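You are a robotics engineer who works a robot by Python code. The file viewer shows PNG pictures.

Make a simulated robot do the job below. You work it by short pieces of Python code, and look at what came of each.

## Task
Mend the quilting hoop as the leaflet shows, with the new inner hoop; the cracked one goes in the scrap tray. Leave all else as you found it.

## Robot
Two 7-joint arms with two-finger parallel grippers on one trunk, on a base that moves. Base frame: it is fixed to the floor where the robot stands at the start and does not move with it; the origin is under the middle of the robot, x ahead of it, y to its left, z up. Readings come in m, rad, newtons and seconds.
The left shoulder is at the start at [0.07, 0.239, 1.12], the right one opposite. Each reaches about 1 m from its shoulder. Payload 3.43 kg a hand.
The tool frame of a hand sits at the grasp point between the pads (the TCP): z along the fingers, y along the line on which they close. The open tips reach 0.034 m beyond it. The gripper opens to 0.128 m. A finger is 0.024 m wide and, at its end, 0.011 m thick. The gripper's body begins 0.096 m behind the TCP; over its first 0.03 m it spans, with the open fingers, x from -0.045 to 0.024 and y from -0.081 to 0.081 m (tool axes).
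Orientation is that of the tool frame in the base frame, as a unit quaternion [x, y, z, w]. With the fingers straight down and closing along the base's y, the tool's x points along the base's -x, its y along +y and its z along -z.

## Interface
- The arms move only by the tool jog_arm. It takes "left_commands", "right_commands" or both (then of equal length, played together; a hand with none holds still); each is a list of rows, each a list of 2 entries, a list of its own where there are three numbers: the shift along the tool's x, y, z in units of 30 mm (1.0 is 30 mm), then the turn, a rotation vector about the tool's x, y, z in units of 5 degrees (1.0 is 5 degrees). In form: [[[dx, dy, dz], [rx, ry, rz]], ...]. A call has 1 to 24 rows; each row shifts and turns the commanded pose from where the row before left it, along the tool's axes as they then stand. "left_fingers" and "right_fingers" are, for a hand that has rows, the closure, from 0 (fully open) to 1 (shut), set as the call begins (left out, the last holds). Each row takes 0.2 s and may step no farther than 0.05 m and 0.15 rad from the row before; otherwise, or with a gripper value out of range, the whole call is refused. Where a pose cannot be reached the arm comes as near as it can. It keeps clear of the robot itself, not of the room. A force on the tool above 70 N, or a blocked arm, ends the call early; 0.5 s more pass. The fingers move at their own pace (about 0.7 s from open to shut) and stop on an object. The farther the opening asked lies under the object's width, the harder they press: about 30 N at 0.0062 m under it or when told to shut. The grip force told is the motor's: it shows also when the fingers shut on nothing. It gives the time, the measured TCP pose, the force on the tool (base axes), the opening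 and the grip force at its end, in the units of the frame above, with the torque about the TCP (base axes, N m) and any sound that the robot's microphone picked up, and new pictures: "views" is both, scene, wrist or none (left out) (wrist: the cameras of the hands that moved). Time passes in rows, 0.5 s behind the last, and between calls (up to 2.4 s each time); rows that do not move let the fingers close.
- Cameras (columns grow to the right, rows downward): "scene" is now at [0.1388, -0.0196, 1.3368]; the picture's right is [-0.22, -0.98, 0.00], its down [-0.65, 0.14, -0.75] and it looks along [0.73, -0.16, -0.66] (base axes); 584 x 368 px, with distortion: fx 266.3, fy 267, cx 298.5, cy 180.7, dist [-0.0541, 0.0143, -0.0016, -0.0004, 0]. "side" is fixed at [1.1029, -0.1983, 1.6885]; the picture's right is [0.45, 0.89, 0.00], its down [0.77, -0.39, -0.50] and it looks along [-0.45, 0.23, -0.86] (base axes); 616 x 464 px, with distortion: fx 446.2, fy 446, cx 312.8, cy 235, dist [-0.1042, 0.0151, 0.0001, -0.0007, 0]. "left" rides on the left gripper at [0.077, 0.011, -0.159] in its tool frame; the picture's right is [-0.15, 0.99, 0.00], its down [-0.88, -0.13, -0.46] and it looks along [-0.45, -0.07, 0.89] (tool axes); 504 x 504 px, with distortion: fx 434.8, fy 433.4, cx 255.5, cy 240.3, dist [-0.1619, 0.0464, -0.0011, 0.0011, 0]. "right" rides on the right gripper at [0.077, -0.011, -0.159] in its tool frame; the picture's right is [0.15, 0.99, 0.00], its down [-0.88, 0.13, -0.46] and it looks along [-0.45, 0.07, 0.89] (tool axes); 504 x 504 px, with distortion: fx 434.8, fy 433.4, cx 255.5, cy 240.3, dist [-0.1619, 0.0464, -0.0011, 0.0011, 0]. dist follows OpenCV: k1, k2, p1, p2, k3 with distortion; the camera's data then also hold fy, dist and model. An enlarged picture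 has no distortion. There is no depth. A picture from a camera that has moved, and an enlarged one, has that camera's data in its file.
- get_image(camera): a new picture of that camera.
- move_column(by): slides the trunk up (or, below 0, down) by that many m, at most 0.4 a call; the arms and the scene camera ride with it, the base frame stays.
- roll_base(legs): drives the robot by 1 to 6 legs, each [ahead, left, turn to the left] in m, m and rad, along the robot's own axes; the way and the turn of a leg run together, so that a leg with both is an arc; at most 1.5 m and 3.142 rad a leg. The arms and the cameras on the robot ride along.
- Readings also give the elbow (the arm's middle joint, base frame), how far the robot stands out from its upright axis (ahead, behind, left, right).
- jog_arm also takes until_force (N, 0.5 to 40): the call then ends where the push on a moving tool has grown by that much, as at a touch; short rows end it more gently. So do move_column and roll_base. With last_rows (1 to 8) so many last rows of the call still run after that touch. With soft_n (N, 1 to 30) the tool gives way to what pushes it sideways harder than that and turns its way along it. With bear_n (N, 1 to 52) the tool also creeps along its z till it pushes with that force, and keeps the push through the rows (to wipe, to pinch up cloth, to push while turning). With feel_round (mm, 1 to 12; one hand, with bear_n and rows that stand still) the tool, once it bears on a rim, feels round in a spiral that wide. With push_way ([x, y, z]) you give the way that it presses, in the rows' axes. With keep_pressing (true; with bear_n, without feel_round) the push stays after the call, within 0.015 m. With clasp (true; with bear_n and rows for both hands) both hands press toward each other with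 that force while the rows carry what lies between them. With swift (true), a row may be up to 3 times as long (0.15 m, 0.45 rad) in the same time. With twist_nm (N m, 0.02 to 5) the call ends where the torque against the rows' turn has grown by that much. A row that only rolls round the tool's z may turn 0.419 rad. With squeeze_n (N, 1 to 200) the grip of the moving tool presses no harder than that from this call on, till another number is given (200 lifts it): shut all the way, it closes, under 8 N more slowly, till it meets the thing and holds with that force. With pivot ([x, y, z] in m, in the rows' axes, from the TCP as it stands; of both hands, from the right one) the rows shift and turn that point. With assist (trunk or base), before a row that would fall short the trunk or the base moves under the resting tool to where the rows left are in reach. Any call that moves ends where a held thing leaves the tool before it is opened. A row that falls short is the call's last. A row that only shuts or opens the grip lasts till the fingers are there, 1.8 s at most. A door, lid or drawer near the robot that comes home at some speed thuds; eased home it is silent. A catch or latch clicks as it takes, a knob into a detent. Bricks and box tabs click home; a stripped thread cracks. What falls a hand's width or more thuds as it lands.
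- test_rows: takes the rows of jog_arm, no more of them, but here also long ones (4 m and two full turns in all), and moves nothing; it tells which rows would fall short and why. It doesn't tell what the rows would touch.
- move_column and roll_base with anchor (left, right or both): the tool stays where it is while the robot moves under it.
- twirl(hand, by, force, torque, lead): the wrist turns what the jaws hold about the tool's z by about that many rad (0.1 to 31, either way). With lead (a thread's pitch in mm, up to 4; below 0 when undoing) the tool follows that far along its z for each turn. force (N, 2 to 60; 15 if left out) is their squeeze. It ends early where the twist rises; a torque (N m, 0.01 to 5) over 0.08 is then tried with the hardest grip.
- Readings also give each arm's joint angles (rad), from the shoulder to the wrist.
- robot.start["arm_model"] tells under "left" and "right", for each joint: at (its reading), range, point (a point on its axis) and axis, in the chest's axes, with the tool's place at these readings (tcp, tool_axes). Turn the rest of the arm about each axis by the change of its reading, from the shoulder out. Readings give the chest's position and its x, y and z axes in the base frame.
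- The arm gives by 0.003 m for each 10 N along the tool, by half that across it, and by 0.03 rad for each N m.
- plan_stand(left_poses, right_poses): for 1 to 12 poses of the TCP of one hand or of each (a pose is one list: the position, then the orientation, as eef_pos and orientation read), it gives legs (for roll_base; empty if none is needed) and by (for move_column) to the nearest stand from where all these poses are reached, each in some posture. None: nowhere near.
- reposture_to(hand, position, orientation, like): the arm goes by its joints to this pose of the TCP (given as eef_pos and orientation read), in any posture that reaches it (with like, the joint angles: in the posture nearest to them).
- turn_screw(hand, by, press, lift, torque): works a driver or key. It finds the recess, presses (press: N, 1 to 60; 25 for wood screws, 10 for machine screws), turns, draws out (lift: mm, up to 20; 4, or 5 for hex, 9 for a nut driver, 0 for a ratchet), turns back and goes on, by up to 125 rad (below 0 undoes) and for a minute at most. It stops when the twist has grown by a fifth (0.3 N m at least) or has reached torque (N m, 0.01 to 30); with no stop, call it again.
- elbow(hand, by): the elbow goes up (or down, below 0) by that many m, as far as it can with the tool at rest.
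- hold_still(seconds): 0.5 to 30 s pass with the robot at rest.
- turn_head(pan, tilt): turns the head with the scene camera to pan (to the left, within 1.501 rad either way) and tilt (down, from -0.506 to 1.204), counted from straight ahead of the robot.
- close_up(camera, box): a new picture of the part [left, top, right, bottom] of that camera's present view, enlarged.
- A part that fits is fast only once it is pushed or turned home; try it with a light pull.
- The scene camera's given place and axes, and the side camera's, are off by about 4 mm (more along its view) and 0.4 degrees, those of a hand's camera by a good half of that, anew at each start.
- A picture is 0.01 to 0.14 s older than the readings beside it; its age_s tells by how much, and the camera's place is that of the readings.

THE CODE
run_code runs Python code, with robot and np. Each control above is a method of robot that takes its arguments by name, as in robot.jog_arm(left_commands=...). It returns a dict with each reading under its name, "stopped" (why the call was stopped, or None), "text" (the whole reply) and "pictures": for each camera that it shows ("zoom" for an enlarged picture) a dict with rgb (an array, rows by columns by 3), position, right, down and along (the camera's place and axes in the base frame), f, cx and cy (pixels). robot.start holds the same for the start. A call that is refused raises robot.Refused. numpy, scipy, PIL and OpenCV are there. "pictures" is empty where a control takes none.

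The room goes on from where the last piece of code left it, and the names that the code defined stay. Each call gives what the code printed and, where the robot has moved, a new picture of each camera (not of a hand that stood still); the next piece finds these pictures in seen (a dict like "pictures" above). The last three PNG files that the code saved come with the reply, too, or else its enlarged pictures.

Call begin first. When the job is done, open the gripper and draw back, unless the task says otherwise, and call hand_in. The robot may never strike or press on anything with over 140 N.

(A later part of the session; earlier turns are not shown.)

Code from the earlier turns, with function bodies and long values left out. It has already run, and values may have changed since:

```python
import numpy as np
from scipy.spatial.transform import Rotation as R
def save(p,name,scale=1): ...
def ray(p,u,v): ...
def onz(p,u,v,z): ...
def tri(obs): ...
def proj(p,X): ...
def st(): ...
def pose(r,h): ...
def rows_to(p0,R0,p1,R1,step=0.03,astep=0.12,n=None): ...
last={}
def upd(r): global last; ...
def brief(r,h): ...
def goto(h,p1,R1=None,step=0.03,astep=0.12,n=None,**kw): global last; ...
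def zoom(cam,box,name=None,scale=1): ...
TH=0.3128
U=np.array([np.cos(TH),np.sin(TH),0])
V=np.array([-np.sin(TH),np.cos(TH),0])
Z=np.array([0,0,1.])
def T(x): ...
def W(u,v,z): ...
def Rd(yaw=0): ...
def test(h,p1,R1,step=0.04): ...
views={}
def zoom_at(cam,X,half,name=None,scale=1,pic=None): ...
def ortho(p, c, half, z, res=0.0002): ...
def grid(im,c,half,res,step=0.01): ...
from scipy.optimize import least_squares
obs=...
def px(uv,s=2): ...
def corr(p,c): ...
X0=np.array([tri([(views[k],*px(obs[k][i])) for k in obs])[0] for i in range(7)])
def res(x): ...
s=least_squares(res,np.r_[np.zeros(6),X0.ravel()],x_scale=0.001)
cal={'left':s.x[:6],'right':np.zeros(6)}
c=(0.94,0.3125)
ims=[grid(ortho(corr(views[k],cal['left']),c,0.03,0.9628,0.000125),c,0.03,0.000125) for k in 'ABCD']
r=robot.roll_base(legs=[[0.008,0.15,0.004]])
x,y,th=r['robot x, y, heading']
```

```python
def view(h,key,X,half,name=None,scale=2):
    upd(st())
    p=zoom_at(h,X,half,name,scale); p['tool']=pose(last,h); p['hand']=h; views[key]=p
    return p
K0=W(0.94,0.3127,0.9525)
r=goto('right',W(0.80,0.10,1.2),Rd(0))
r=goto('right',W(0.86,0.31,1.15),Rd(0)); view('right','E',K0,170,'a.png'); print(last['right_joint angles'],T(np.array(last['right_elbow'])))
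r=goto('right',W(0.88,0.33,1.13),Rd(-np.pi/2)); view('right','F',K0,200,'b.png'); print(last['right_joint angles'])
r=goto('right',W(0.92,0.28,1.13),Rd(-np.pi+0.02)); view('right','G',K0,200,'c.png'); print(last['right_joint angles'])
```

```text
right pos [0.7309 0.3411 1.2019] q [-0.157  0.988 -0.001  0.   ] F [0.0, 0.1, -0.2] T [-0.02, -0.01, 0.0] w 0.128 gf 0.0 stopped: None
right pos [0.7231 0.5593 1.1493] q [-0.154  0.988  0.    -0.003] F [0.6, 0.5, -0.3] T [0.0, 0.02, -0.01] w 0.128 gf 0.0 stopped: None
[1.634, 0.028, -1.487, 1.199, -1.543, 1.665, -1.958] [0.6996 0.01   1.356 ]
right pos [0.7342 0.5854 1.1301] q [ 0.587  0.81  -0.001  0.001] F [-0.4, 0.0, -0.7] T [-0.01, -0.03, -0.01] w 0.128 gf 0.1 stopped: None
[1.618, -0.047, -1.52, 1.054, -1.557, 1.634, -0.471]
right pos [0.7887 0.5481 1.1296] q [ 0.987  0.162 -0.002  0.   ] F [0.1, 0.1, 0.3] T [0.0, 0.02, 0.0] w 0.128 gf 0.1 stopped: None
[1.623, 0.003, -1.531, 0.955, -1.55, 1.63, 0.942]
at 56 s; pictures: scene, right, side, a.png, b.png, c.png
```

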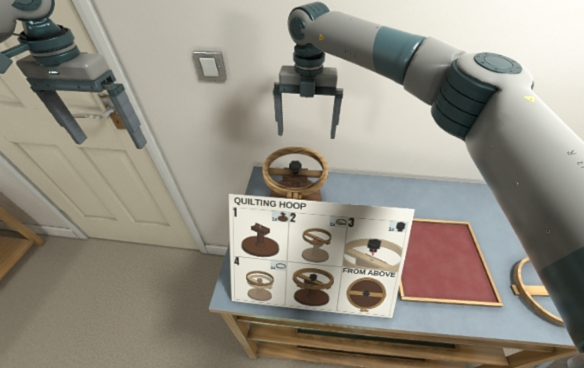

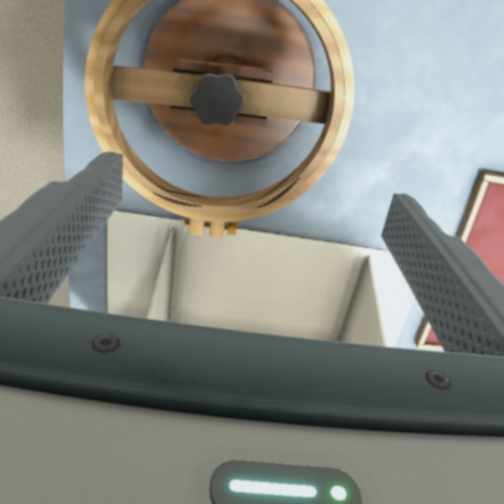

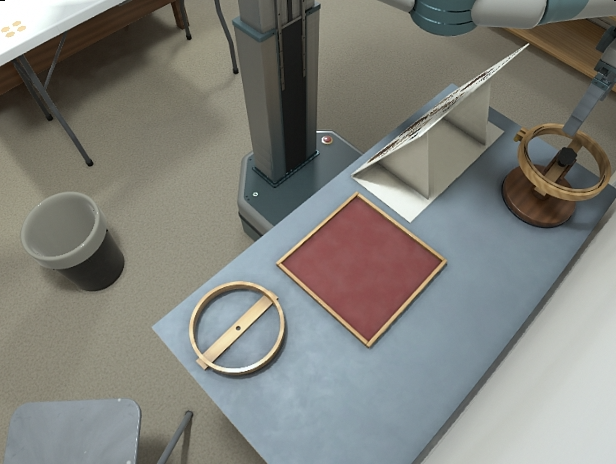

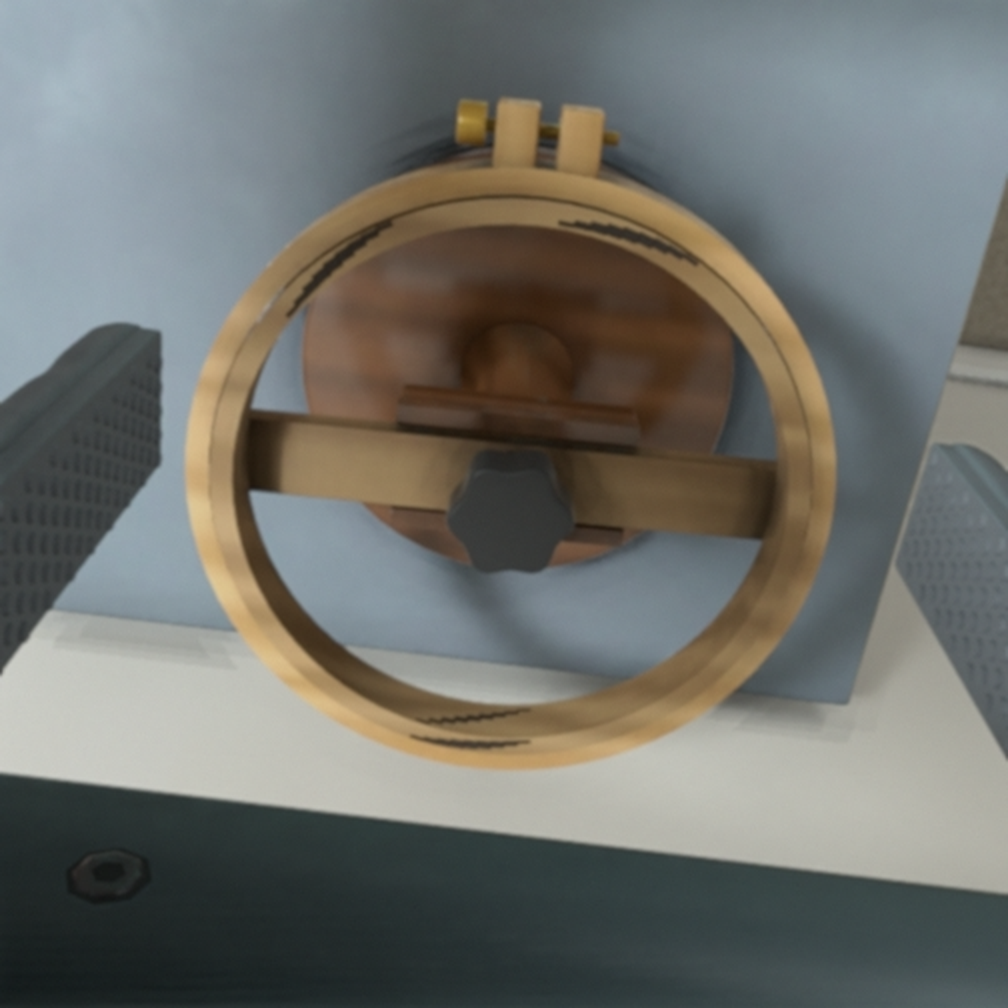

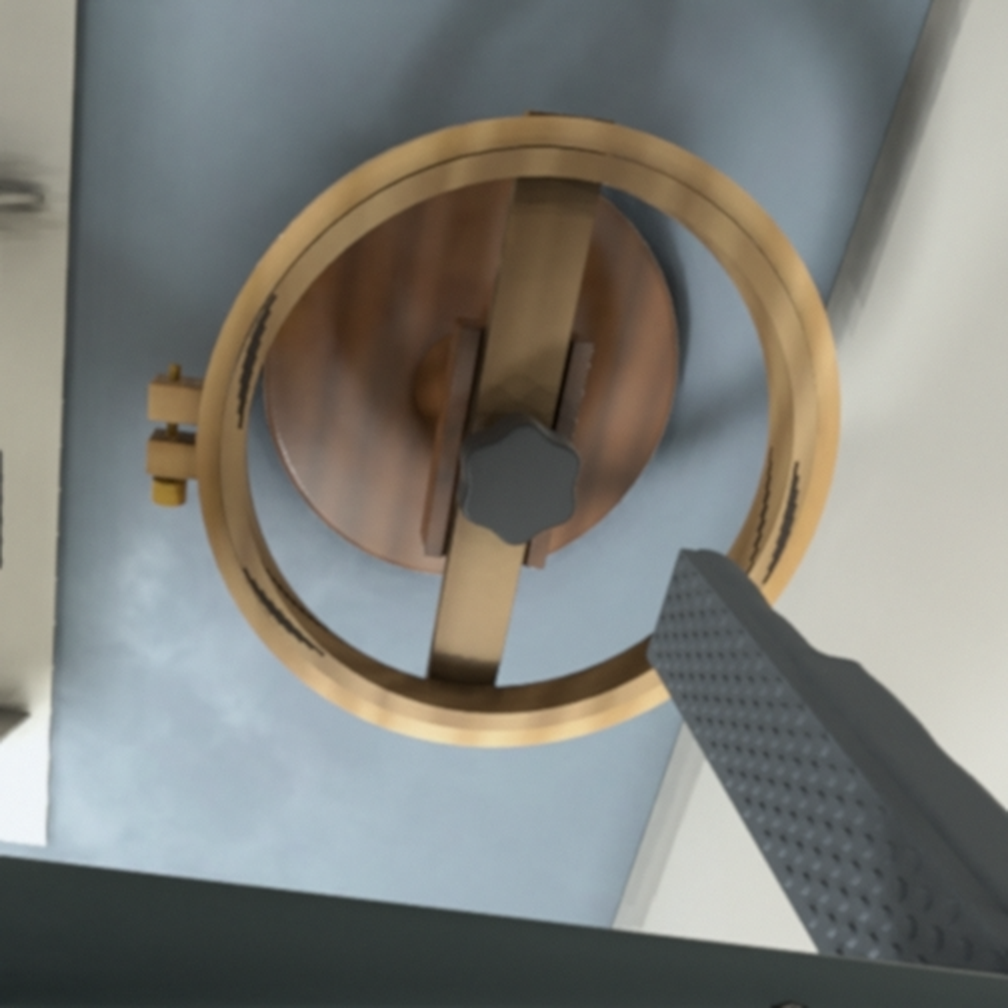

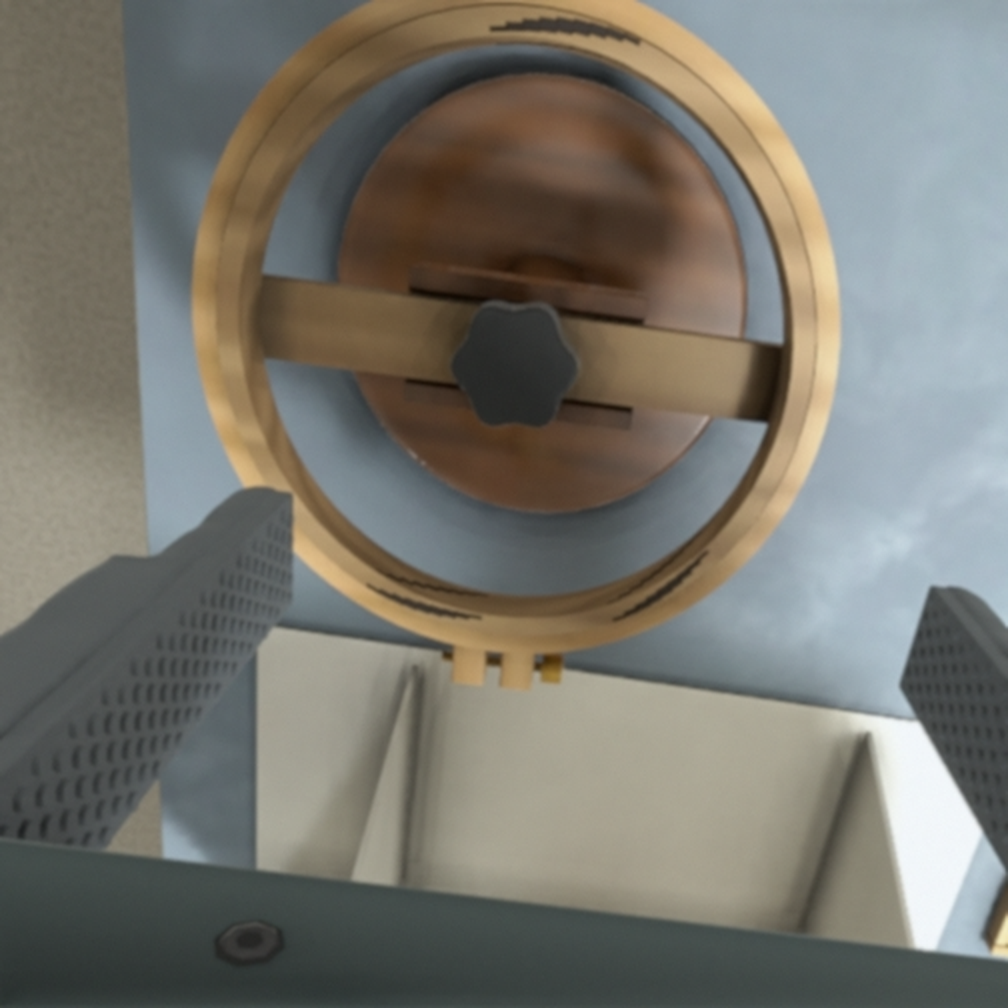

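```python
obs.update({'E':[(559,222),(697,263),(392,222),(288,317),(411,736),(529,742),(509,521)],
'F':[(241,429),(275,294),(245,569),(324,656),(766,583),(797,462),(521,486)],
'G':[(481,618),(367,586),(614,619),(707,552),(640,42),(490,29),(515,365)]})
for i in range(7):
    x,e=tri([(views[k],*px(obs[k][i])) for k in 'EFG']); print(T(x),np.array(e)*1000)
keys='ABCDEFG'
def res(x,sb=0.002):
    X=x[15:36].reshape(-1,3);o=[]
    for j,k in enumerate(keys):
        c=x[:6] if k in 'ABCD' else x[6:12]
        dv=x[36+6*j:42+6*j]
        XX=X+(x[12:15] if k in 'EFG' else 0)
        o.append(((proj(corr(views[k],c+dv),XX)-np.array([px(a) for a in obs[k]]))/0.5).ravel())
        o.append(dv[:3]/0.0003);o.append(dv[3:]/0.0007)
    for c in (x[:6],x[6:12]): o.append(c[:3]/0.002);o.append(c[3:]/0.004)
    o.append(x[12:15]/np.array([sb,sb,0.001]))
    return np.concatenate(o)
s=least_squares(res,np.r_[np.zeros(15),X0.ravel(),np.zeros(42)],x_scale=0.001)
print(s.x[:6],s.x[6:12],'off',T(s.x[12:15]),np.sqrt(np.mean(s.fun**2)))
for X in s.x[15:36].reshape(-1,3): print(T(X),T(X+s.x[12:15]))
print(np.sqrt(np.diag(np.linalg.inv(s.jac.T@s.jac)))[:18])
print(s.x[36:].reshape(-1,6)*1000)
```

```text
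[0.8497 0.3151 0.9503] [0.6528 0.7464 0.1958]
[0.8553 0.3571 0.9498] [0.2645 0.4213 0.1774]
[0.8567 0.2672 0.9493] [0.7426 0.7247 0.1426]
[0.8881 0.2393 0.9512] [0.6405 0.6512 0.0453]
[1.0333 0.2896 0.9499] [0.7997 0.9292 0.189 ]
[1.0294 0.3317 0.9502] [0.3927 0.4747 0.1951]
[0.9411 0.3129 0.9589] [0.3765 0.4869 0.3981]
[0.0006 0.0001 0.0012 0.0054 0.0016 0.0012] [-0.0016  0.0004 -0.0012  0.0022  0.0013 -0.0016] off [ 0.0001  0.0006 -0.0003] 0.603812916930598
[0.8498 0.314  0.9548] [0.8499 0.3147 0.9545]
[0.8555 0.3559 0.9546] [0.8556 0.3565 0.9543]
[0.857  0.267  0.9544] [0.8571 0.2676 0.9541]
[0.8882 0.239  0.9554] [0.8883 0.2396 0.9551]
[1.0316 0.2892 0.9544] [1.0317 0.2898 0.9541]
[1.0279 0.331  0.9546] [1.028  0.3317 0.9544]
[0.94   0.3123 0.9644] [0.9401 0.3129 0.9641]
[0.0011 0.0009 0.0015 0.0022 0.0021 0.0028 0.001  0.0009 0.0015 0.0025
 0.0024 0.0028 0.0005 0.0004 0.0009 0.0006 0.0004 0.0027]
[[ 0.1634 -0.3531  0.033   0.6982  0.2685  0.4074]
 [-0.2403  0.2253 -0.0335 -0.366  -0.3483 -0.2098]
 [-0.0248  0.1003  0.2269 -0.2187  0.1427 -0.022 ]
 [ 0.1153  0.029  -0.199   0.0528 -0.0152 -0.1387]
 [-0.1219 -0.0117 -0.1378  0.0538 -0.3277 -0.2213]
 [ 0.1164 -0.0951  0.1612  0.2177  0.353   0.2208]
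 [-0.0303  0.1165 -0.0497 -0.2045  0.0156 -0.0478]]
at 56 s; pictures: none, as the robot has not moved
```

```python
cal={'left':s.x[:6].copy(),'right':s.x[6:12].copy()}
A0=0.040
def Up(a=A0): return np.cos(a)*U+np.sin(a)*V
def Vp(a=A0): return -np.sin(a)*U+np.cos(a)*V
HC=W(0.940,0.3129,0)
def tb(r,h):
    p,Rr=pose(r,h); e=(R.from_euler('z',-TH)*Rr*R.from_quat([0,1,0,0]).inv())
    yaw=e.as_euler('zyx')[0]; zt=Rr.apply([0,0,1])
    print(h,'uvz',T(p),'yaw %.4f'%yaw,'lean',T(zt)[:2],'F',T(np.array(r[h+'_force'])).round(1),'T',T(np.array(r[h+'_ft_torque'])).round(2),'w',r[h+'_gripper_width'],'gf',r[h+'_gripper_force'],'stop:',r['stopped'])
    for l in r['text'].split('\n'):
        if 'sound' in l or 'heard' in l: print('   ',l)
brief=tb
RG=Rd(-np.pi+A0)
r=goto('right',HC-0.098*Up()+1.04*Z,RG,right_fingers=1.0)
r=goto('right',HC-0.098*Up()+1.0*Z,RG)
r=goto('right',HC-0.098*Up()+0.975*Z,RG,step=0.0012,until_force=1.5)
print(r['text'])
```

```text
right uvz [0.8422 0.3105 1.0394] yaw -3.1004 lean [0.0062 0.0012] F [ 0.1 -0.7 -0.4] T [ 0.02 -0.02 -0.02] w 0.0002 gf 21.4 stop: None
right uvz [0.8439 0.3076 1.0017] yaw -3.1004 lean [-0.0025 -0.0037] F [-0.5  0.3  0. ] T [ 0.02 -0.01  0.02] w 0.0002 gf 21.7 stop: None
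right uvz [0.8433 0.3091 0.9899] yaw -3.1004 lean [-0.0042 -0.0014] F [-0.1 -0.6  0.4] T [-0.01  0.03 -0.04] w 0.0002 gf 21.6 stop: stopped in row 11 (right hand): the force on the tool changed by as much as was asked; the commanded pose now lies on the row's line, as far along as the tool got
time_s: 61.0
left_eef_pos: [0.4816, 0.866, 1.221]
left_orientation: [-0.156, 0.988, 0.002, 0.0]
left_force: [0.1, 0.4, -0.9]
left_ft_torque: [0.02, 0.02, 0.01]
left_gripper_width: 0.128
left_gripper_force: 0.1
left_joint angles: [1.66, 1.182, -1.309, 1.857, 1.698, -1.89, 0.696]
left_elbow: [0.1693, 0.9515, 1.3481]
right_eef_pos: [0.7073, 0.5536, 0.9899]
right_orientation: [0.984, 0.176, -0.002, 0.001]
right_force: [0.1, -0.6, 0.4]
right_ft_torque: [-0.02, 0.02, -0.04]
right_gripper_width: 0.0002
right_gripper_force: 21.6
right_joint angles: [1.44, 0.044, -1.628, 1.25, -1.676, 1.468, 1.178]
right_elbow: [0.6592, 0.2174, 1.2649]
right joints allow a turn about the tool's z of: [1.745, -4.014]
trunk travel left (down, up): [-0.805, 0.135]
robot x, y, heading: [0.1168, 0.2747, 0.321]
stands out: [0.747, 0.299, 0.704, 0.304]
chest position: [0.1222, 0.282, 1.3243]
chest axes: [[0.9504, 0.3109, -0.0041], [-0.3109, 0.9504, -0.0021], [0.0032, 0.0032, 1.0]]
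head pan, tilt: [0.099, 0.799]
stopped in row 11 (right hand): the force on the tool changed by as much as was asked; the commanded pose now lies on the row's line, as far along as the tool got
at 61 s; pictures: scene, right, side
```

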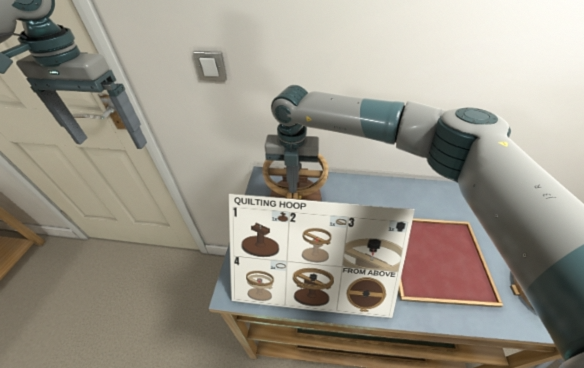

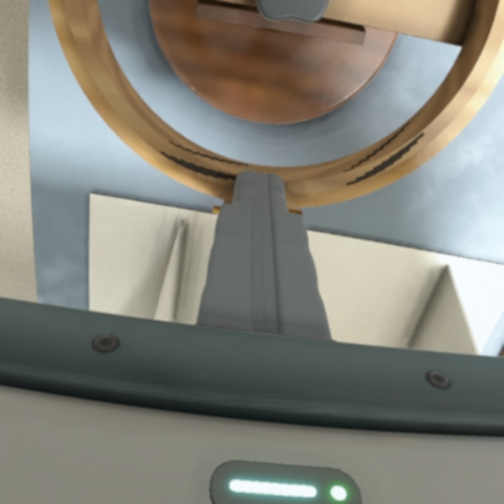

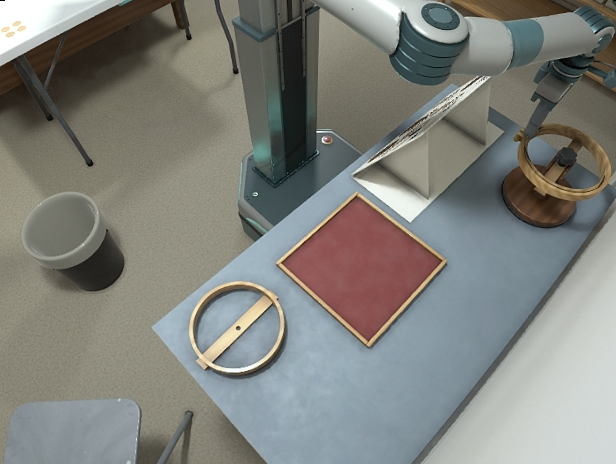

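```python
def rel(h,d,rot=(0,0,0),n=1,**kw):
    # shift d (world), rotation vector rot (world), split in n rows
    global last
    p0,R0=pose(last,h)
    rows=rows_to(p0,R0,p0+np.array(d,float),R.from_rotvec(np.array(rot,float))*R0,n=n)
    last=robot.jog_arm(**{h+'_commands':rows},**kw); brief(last,h); return last
def still(h,n=4,**kw):
    global last
    last=robot.jog_arm(**{h+'_commands':[[[0,0,0],[0,0,0]]]*n},**kw); brief(last,h); return last
still('right')
r=rel('right',-0.008*Z,n=16,until_force=3)
still('right');
```

```text
right uvz [0.8435 0.3091 0.9899] yaw -3.1004 lean [-0.0042 -0.0014] F [-0.2 -0.   1. ] T [-0.01 -0.01  0.04] w 0.0002 gf 22.1 stop: None
right uvz [0.8436 0.3091 0.9899] yaw -3.1004 lean [-0.0042 -0.0014] F [-0.7 -0.3  0.5] T [-0.01  0.    0.01] w 0.0002 gf 21.7 stop: stopped in row 6 (right hand): the force on the tool changed by as much as was asked; the commanded pose now lies on the row's line, as far along as the tool got
right uvz [0.8437 0.3091 0.9899] yaw -3.1004 lean [-0.0042 -0.0014] F [0.6 0.4 1. ] T [ 0.    0.04 -0.02] w 0.0002 gf 21.7 stop: None
at 65 s; pictures: scene, side
```

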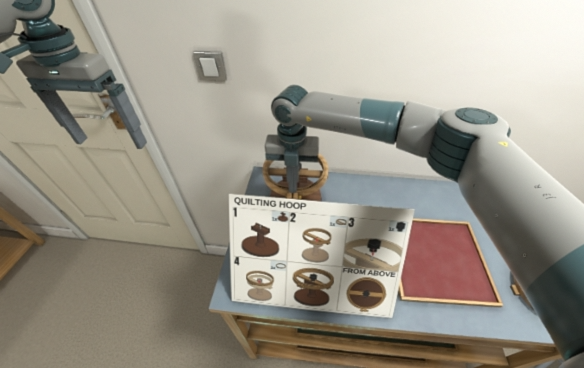

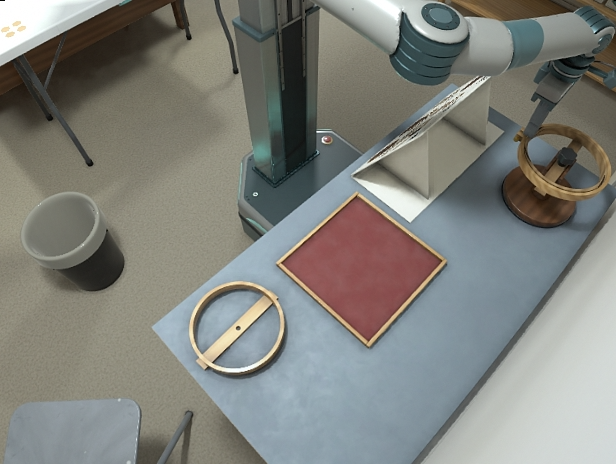

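```python
ZT=0.956
r=rel('right',0.02*Z,n=3)
GO=HC-0.1175*Up()-0.003*Vp()
r=goto('right',GO+1.01*Z,RG,n=5,right_fingers=0.42)
r=goto('right',GO+0.969*Z,RG,step=0.004,until_force=4)
p=view('right','g1',GO+0.945*Z,130,'a.png')
zoom('side',[500,105,616,240],'b.png',1.5);
```

```text
right uvz [0.8407 0.3086 1.0107] yaw -3.1027 lean [-0.004   0.0005] F [ 0.9  0.2 -0.6] T [-0.03  0.02  0.01] w 0.0002 gf 22.6 stop: None
right uvz [0.8245 0.3054 1.01  ] yaw -3.1024 lean [ 0.0059 -0.0008] F [-0.6 -0.2 -0.6] T [0.02 0.   0.02] w 0.0737 gf 0.0 stop: None
right uvz [0.8236 0.3054 0.9695] yaw -3.1004 lean [-0.0034  0.0045] F [-0.5  0.4  0.8] T [0.   0.01 0.01] w 0.0737 gf 0.1 stop: None
at 70 s; pictures: scene, right, side, a.png, b.png
```

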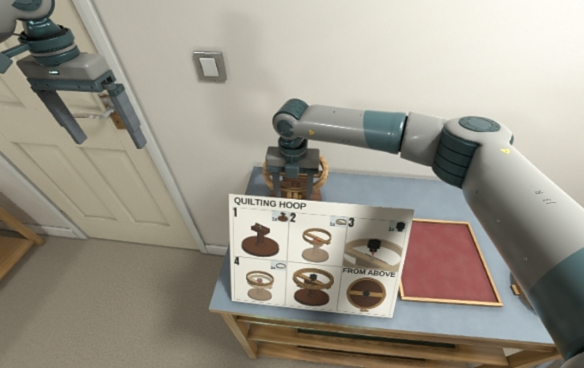

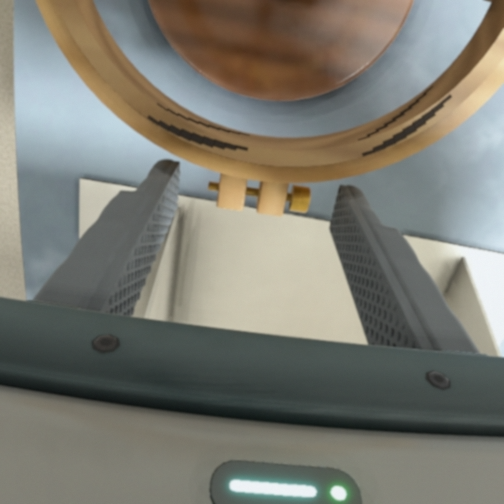

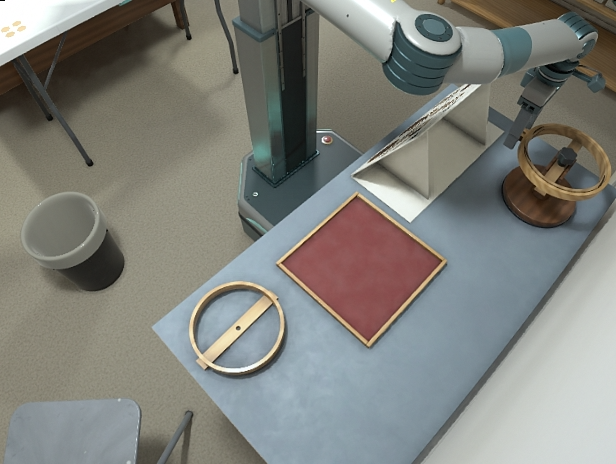

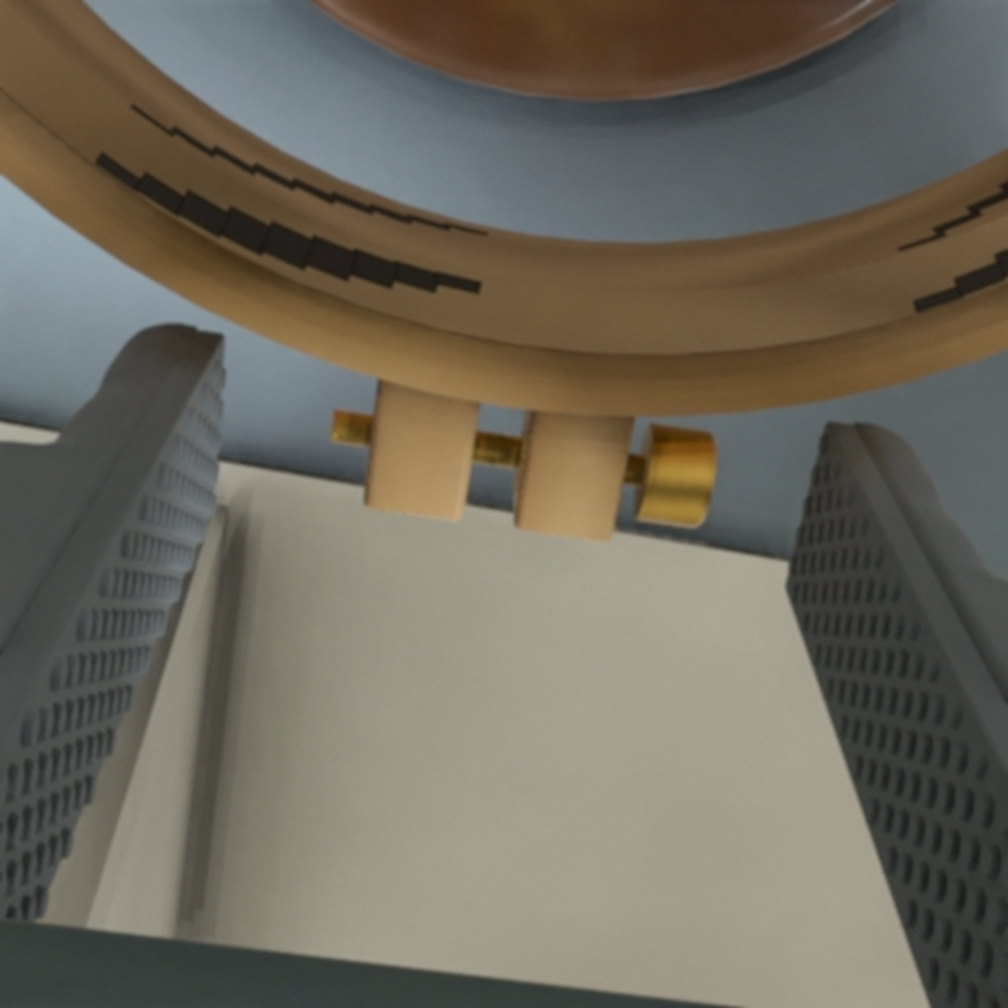

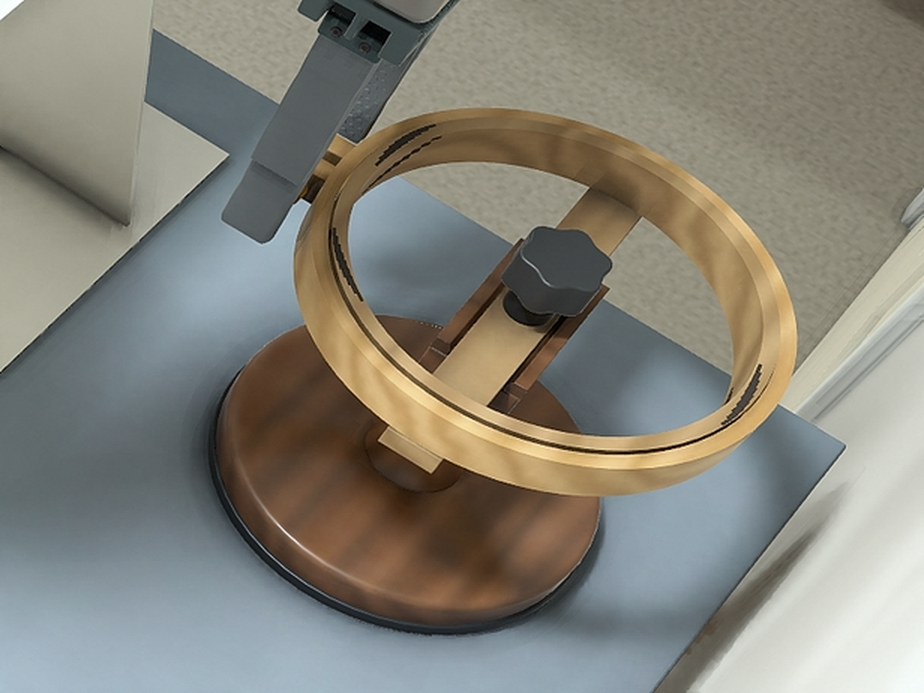

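```python
r=still('right',n=8,right_fingers=1.0,squeeze_n=8)
r=still('right',n=6,right_fingers=1.0,squeeze_n=200)
p=view('right','g2',GO+0.945*Z,130,'a.png')
```

```text
right uvz [0.8234 0.305  0.9697] yaw -3.1004 lean [0.0005 0.004 ] F [-0.3 -0.4  0.2] T [-0.03  0.03 -0.04] w 0.0459 gf 4.7 stop: None
right uvz [0.8237 0.305  0.9697] yaw -3.1004 lean [0.0005 0.004 ] F [ 0.4 -0.6  0.5] T [-0.   -0.01 -0.02] w 0.0452 gf 28.4 stop: None
at 76 s; pictures: scene, right, side, a.png
```

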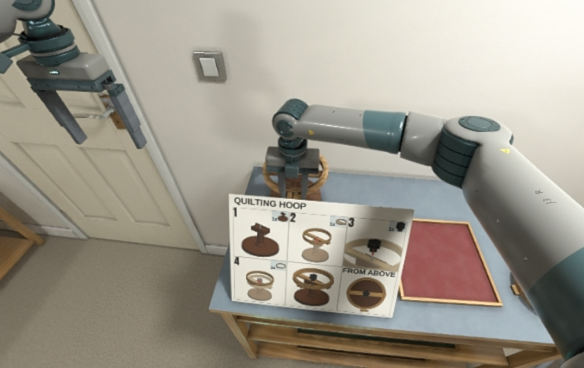

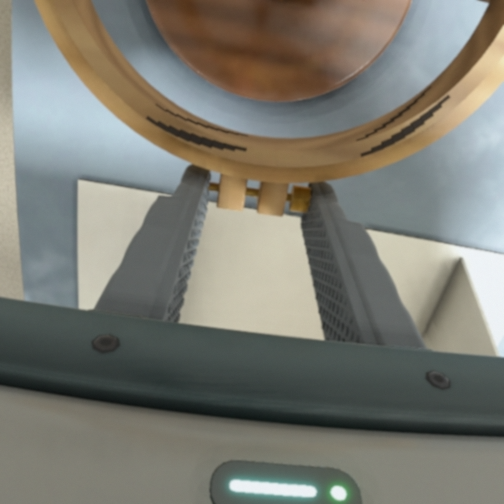

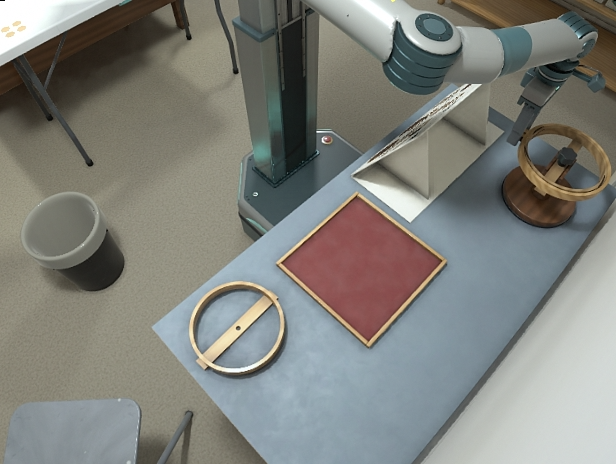

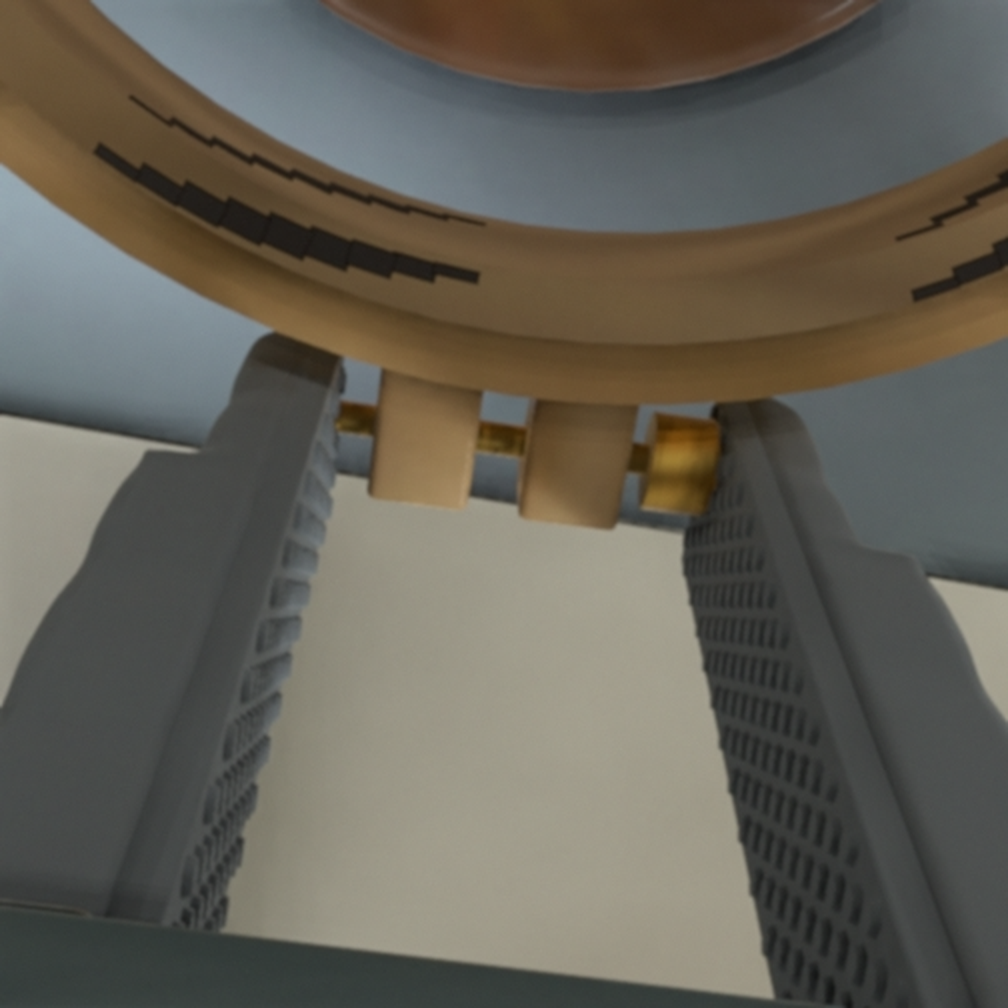

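```python
OUT_GRASP=pose(last,'right')
r=rel('right',0.010*Z,n=10,until_force=6)
still('right')
zoom('side',[500,105,616,240],'b.png',1.5);
zoom('scene',[255,140,335,200],'c.png',1.5);
```

```text
right uvz [0.8233 0.3047 0.98  ] yaw -3.1024 lean [-0.004   0.0005] F [-0.3  0.3 -0.6] T [0.01 0.12 0.  ] w 0.0452 gf 28.8 stop: None
right uvz [0.8235 0.3049 0.98  ] yaw -3.1024 lean [-0.004   0.0005] F [-0.1  0.6  0.4] T [-0.01  0.04 -0.01] w 0.0452 gf 28.4 stop: None
at 79 s; pictures: scene, right, side, b.png, c.png
```

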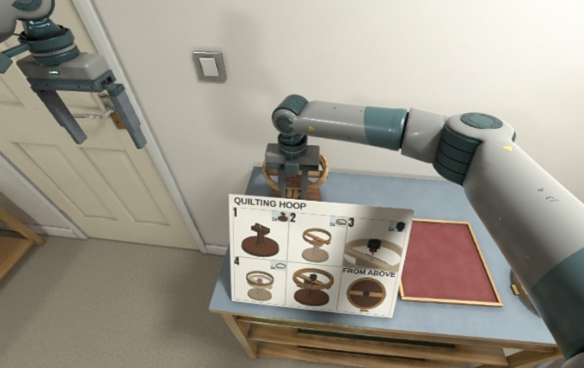

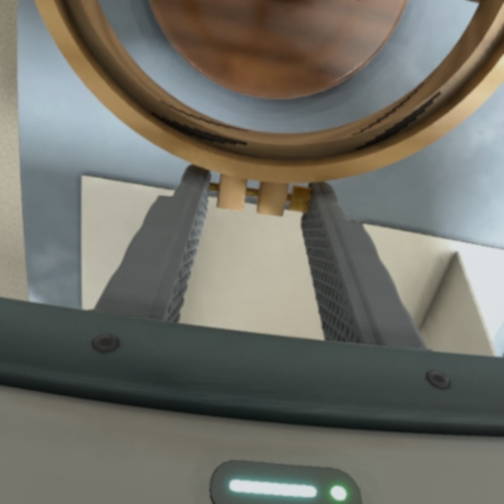

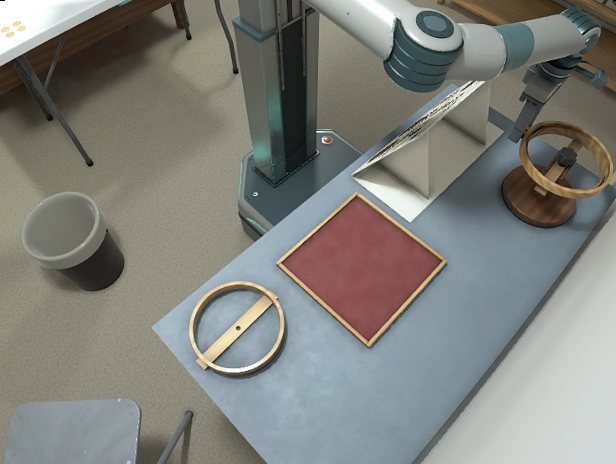

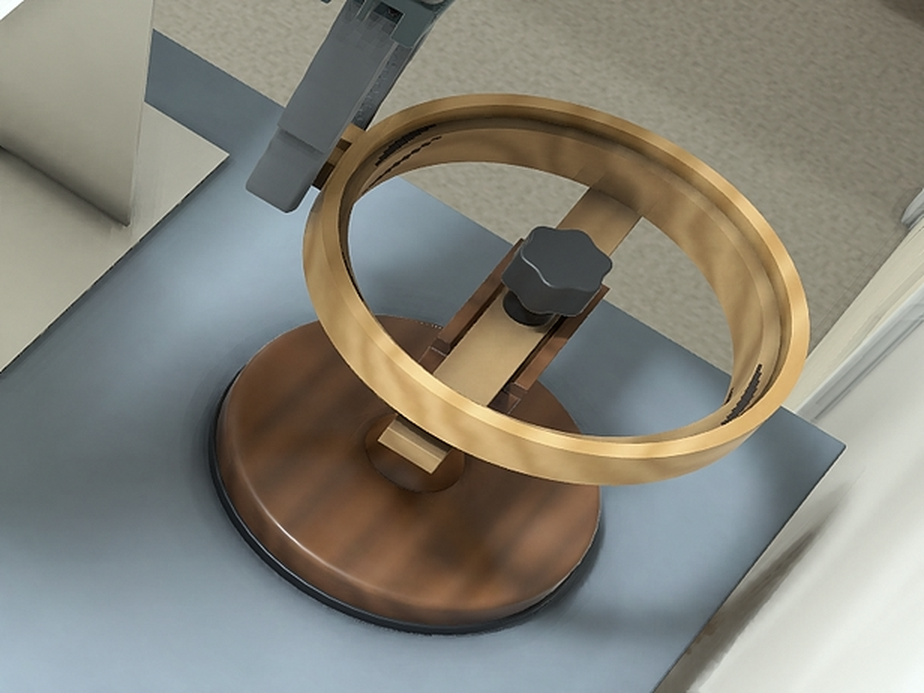

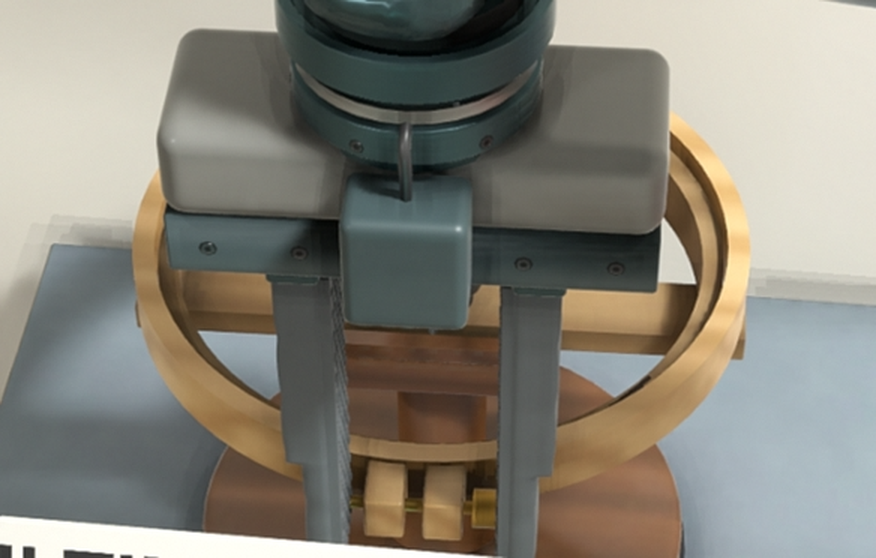

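```python
r=rel('right',0.022*Z,n=12,until_force=6)
if not r['stopped']: r=rel('right',0.035*Z,n=10,until_force=6)
p1=view('right','o1',pose(last,'right')[0]-0.025*Z,200,'a.png',1)
upd(robot.hold_still(seconds=3)); brief(last,'right')
p2=view('right','o2',pose(last,'right')[0]-0.025*Z,200,'c.png',1)
zoom('side',[490,75,616,240],'b.png',1.5);
```

```text
right uvz [0.8217 0.3044 1.0022] yaw -3.0984 lean [-0.0042 -0.0014] F [-0.4 -0.1 -0.4] T [0.01 0.08 0.02] w 0.0452 gf 28.0 stop: None
right uvz [0.8216 0.3049 1.0355] yaw -3.1004 lean [-0.0062 -0.0012] F [-0.1 -0.4 -0.9] T [-0.01  0.06 -0.01] w 0.0452 gf 28.1 stop: None
right uvz [0.8234 0.3049 1.0365] yaw -3.1004 lean [-0.0062 -0.0012] F [-0.2  0.4 -0.2] T [-0.04  0.09 -0.04] w 0.0452 gf 28.6 stop: None
at 88 s; pictures: scene, right, side, a.png, c.png, b.png
```

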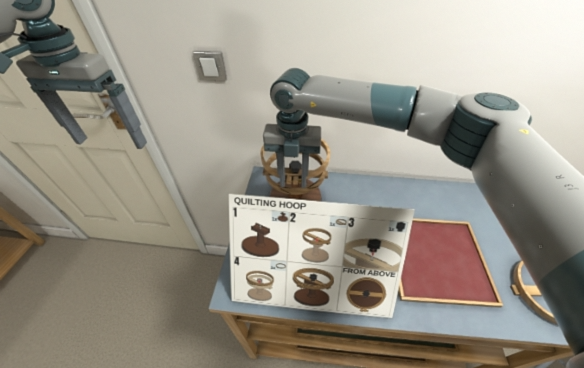

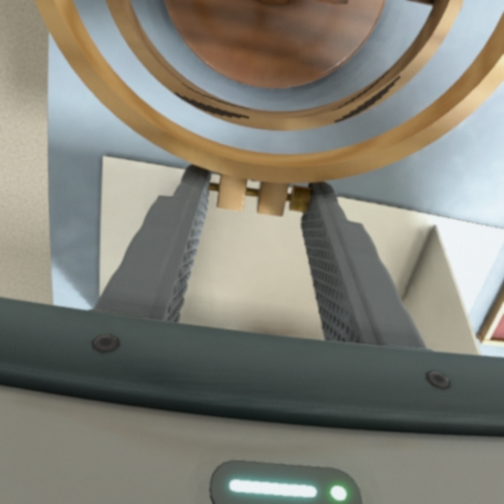

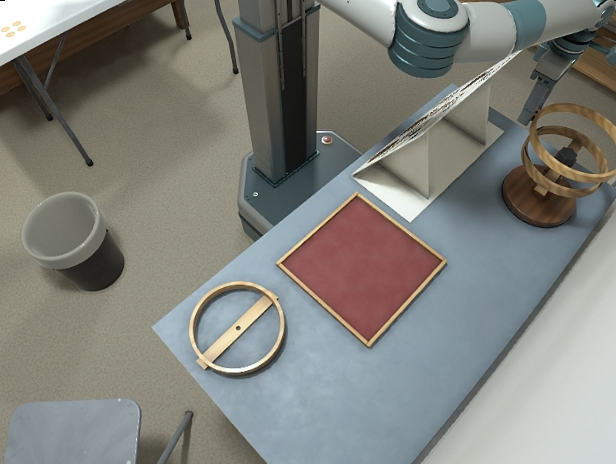

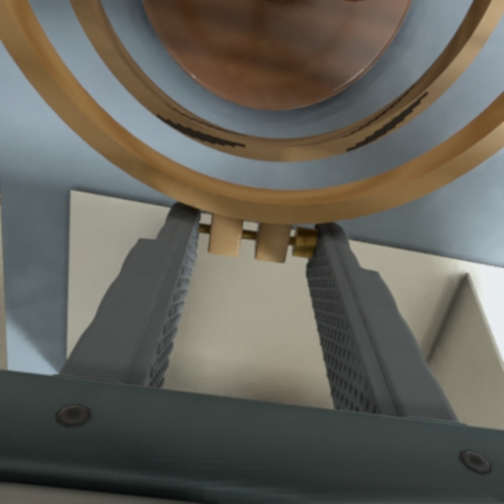

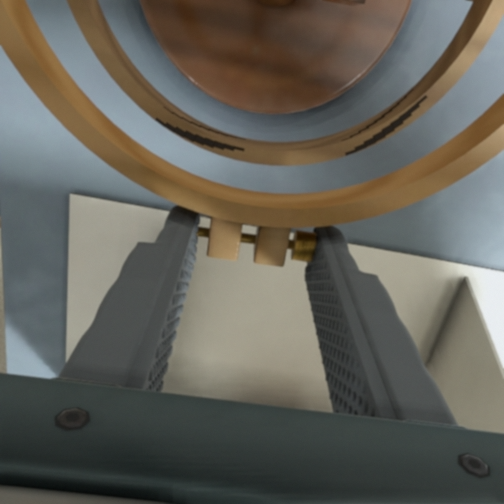

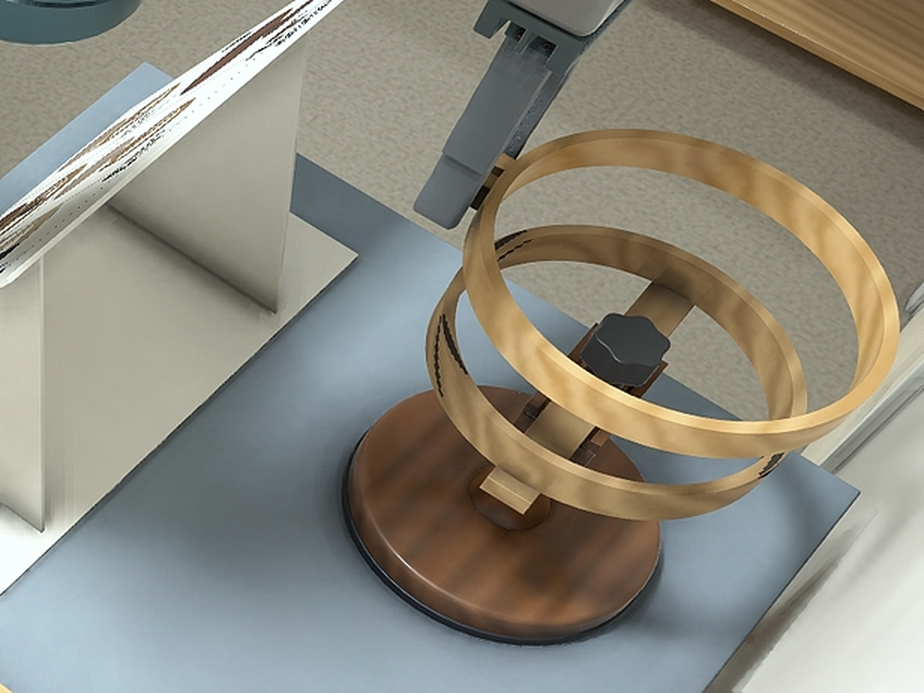

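```python
PO=W(0.835,-0.415,0)
print(test('right',PO+1.0*Z,RG)); print(test('right',PO+0.83*Z,RG))
r=goto('right',W(0.825,-0.05,1.04),RG,step=0.018)
r=goto('right',PO+0.97*Z,RG,step=0.018)
print(r['right_joint angles'],T(np.array(r['right_elbow'])))
print(test('right',PO+0.83*Z,RG))
```

```text
every row is in reach
every row is in reach
right uvz [ 0.8259 -0.0488  1.0385] yaw -3.0984 lean [0.0025 0.0037] F [-0.3 -0.4 -0.4] T [-0.02  0.07  0.  ] w 0.0452 gf 28.6 stop: None
right uvz [ 0.8325 -0.4149  0.9707] yaw -3.1004 lean [ 0.0057 -0.0028] F [-0.1 -0.3 -1.3] T [ 0.01  0.09 -0.01] w 0.0452 gf 27.9 stop: None
[1.354, 1.068, -1.539, 1.035, -1.583, 1.374, -0.072] [ 0.499  -0.3709  1.273 ]
every row is in reach
at 98 s; pictures: scene, right, side
```

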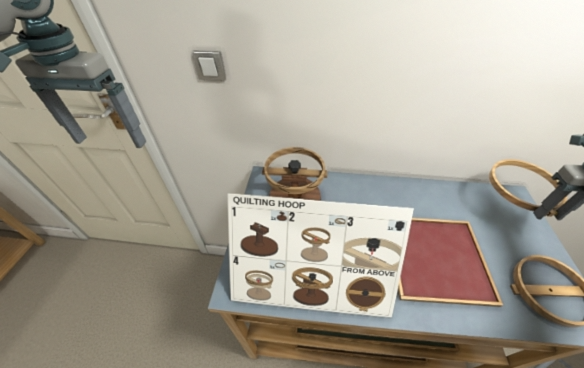

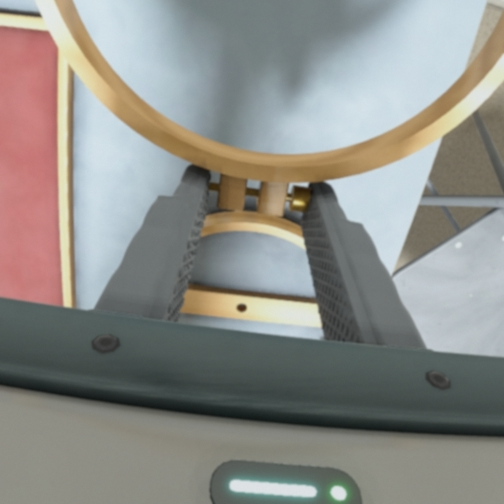

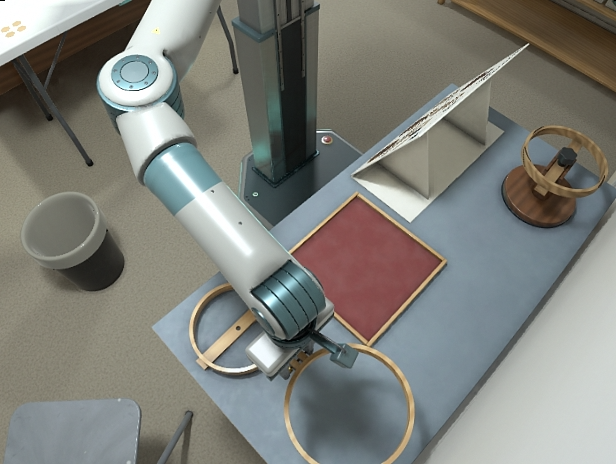

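```python
r=goto('right',PO+0.865*Z,RG,step=0.012)
r=goto('right',PO+0.815*Z,RG,n=24,until_force=2.5)
still('right')
zoom('side',[230,290,410,464],'b.png',1.5);
```

```text
right uvz [ 0.8369 -0.4141  0.8664] yaw -3.1086 lean [-0.0025 -0.0037] F [-0.7 -0.9 -0.7] T [-0.02  0.12  0.  ] w 0.0452 gf 29.2 stop: None
right uvz [ 0.8351 -0.4151  0.8353] yaw -3.1004 lean [0.0023 0.0017] F [-0.7  1.   0.6] T [-0.17 -0.06 -0.06] w 0.0452 gf 28.7 stop: stopped in row 18 (right hand): the force on the tool changed by as much as was asked; the commanded pose now lies on the row's line, as far along as the tool got
right uvz [ 0.8352 -0.4148  0.8353] yaw -3.1004 lean [0.0023 0.0017] F [-0.3 -0.2  2.4] T [0.08 0.02 0.07] w 0.0452 gf 28.6 stop: None
at 106 s; pictures: scene, right, side, b.png
```

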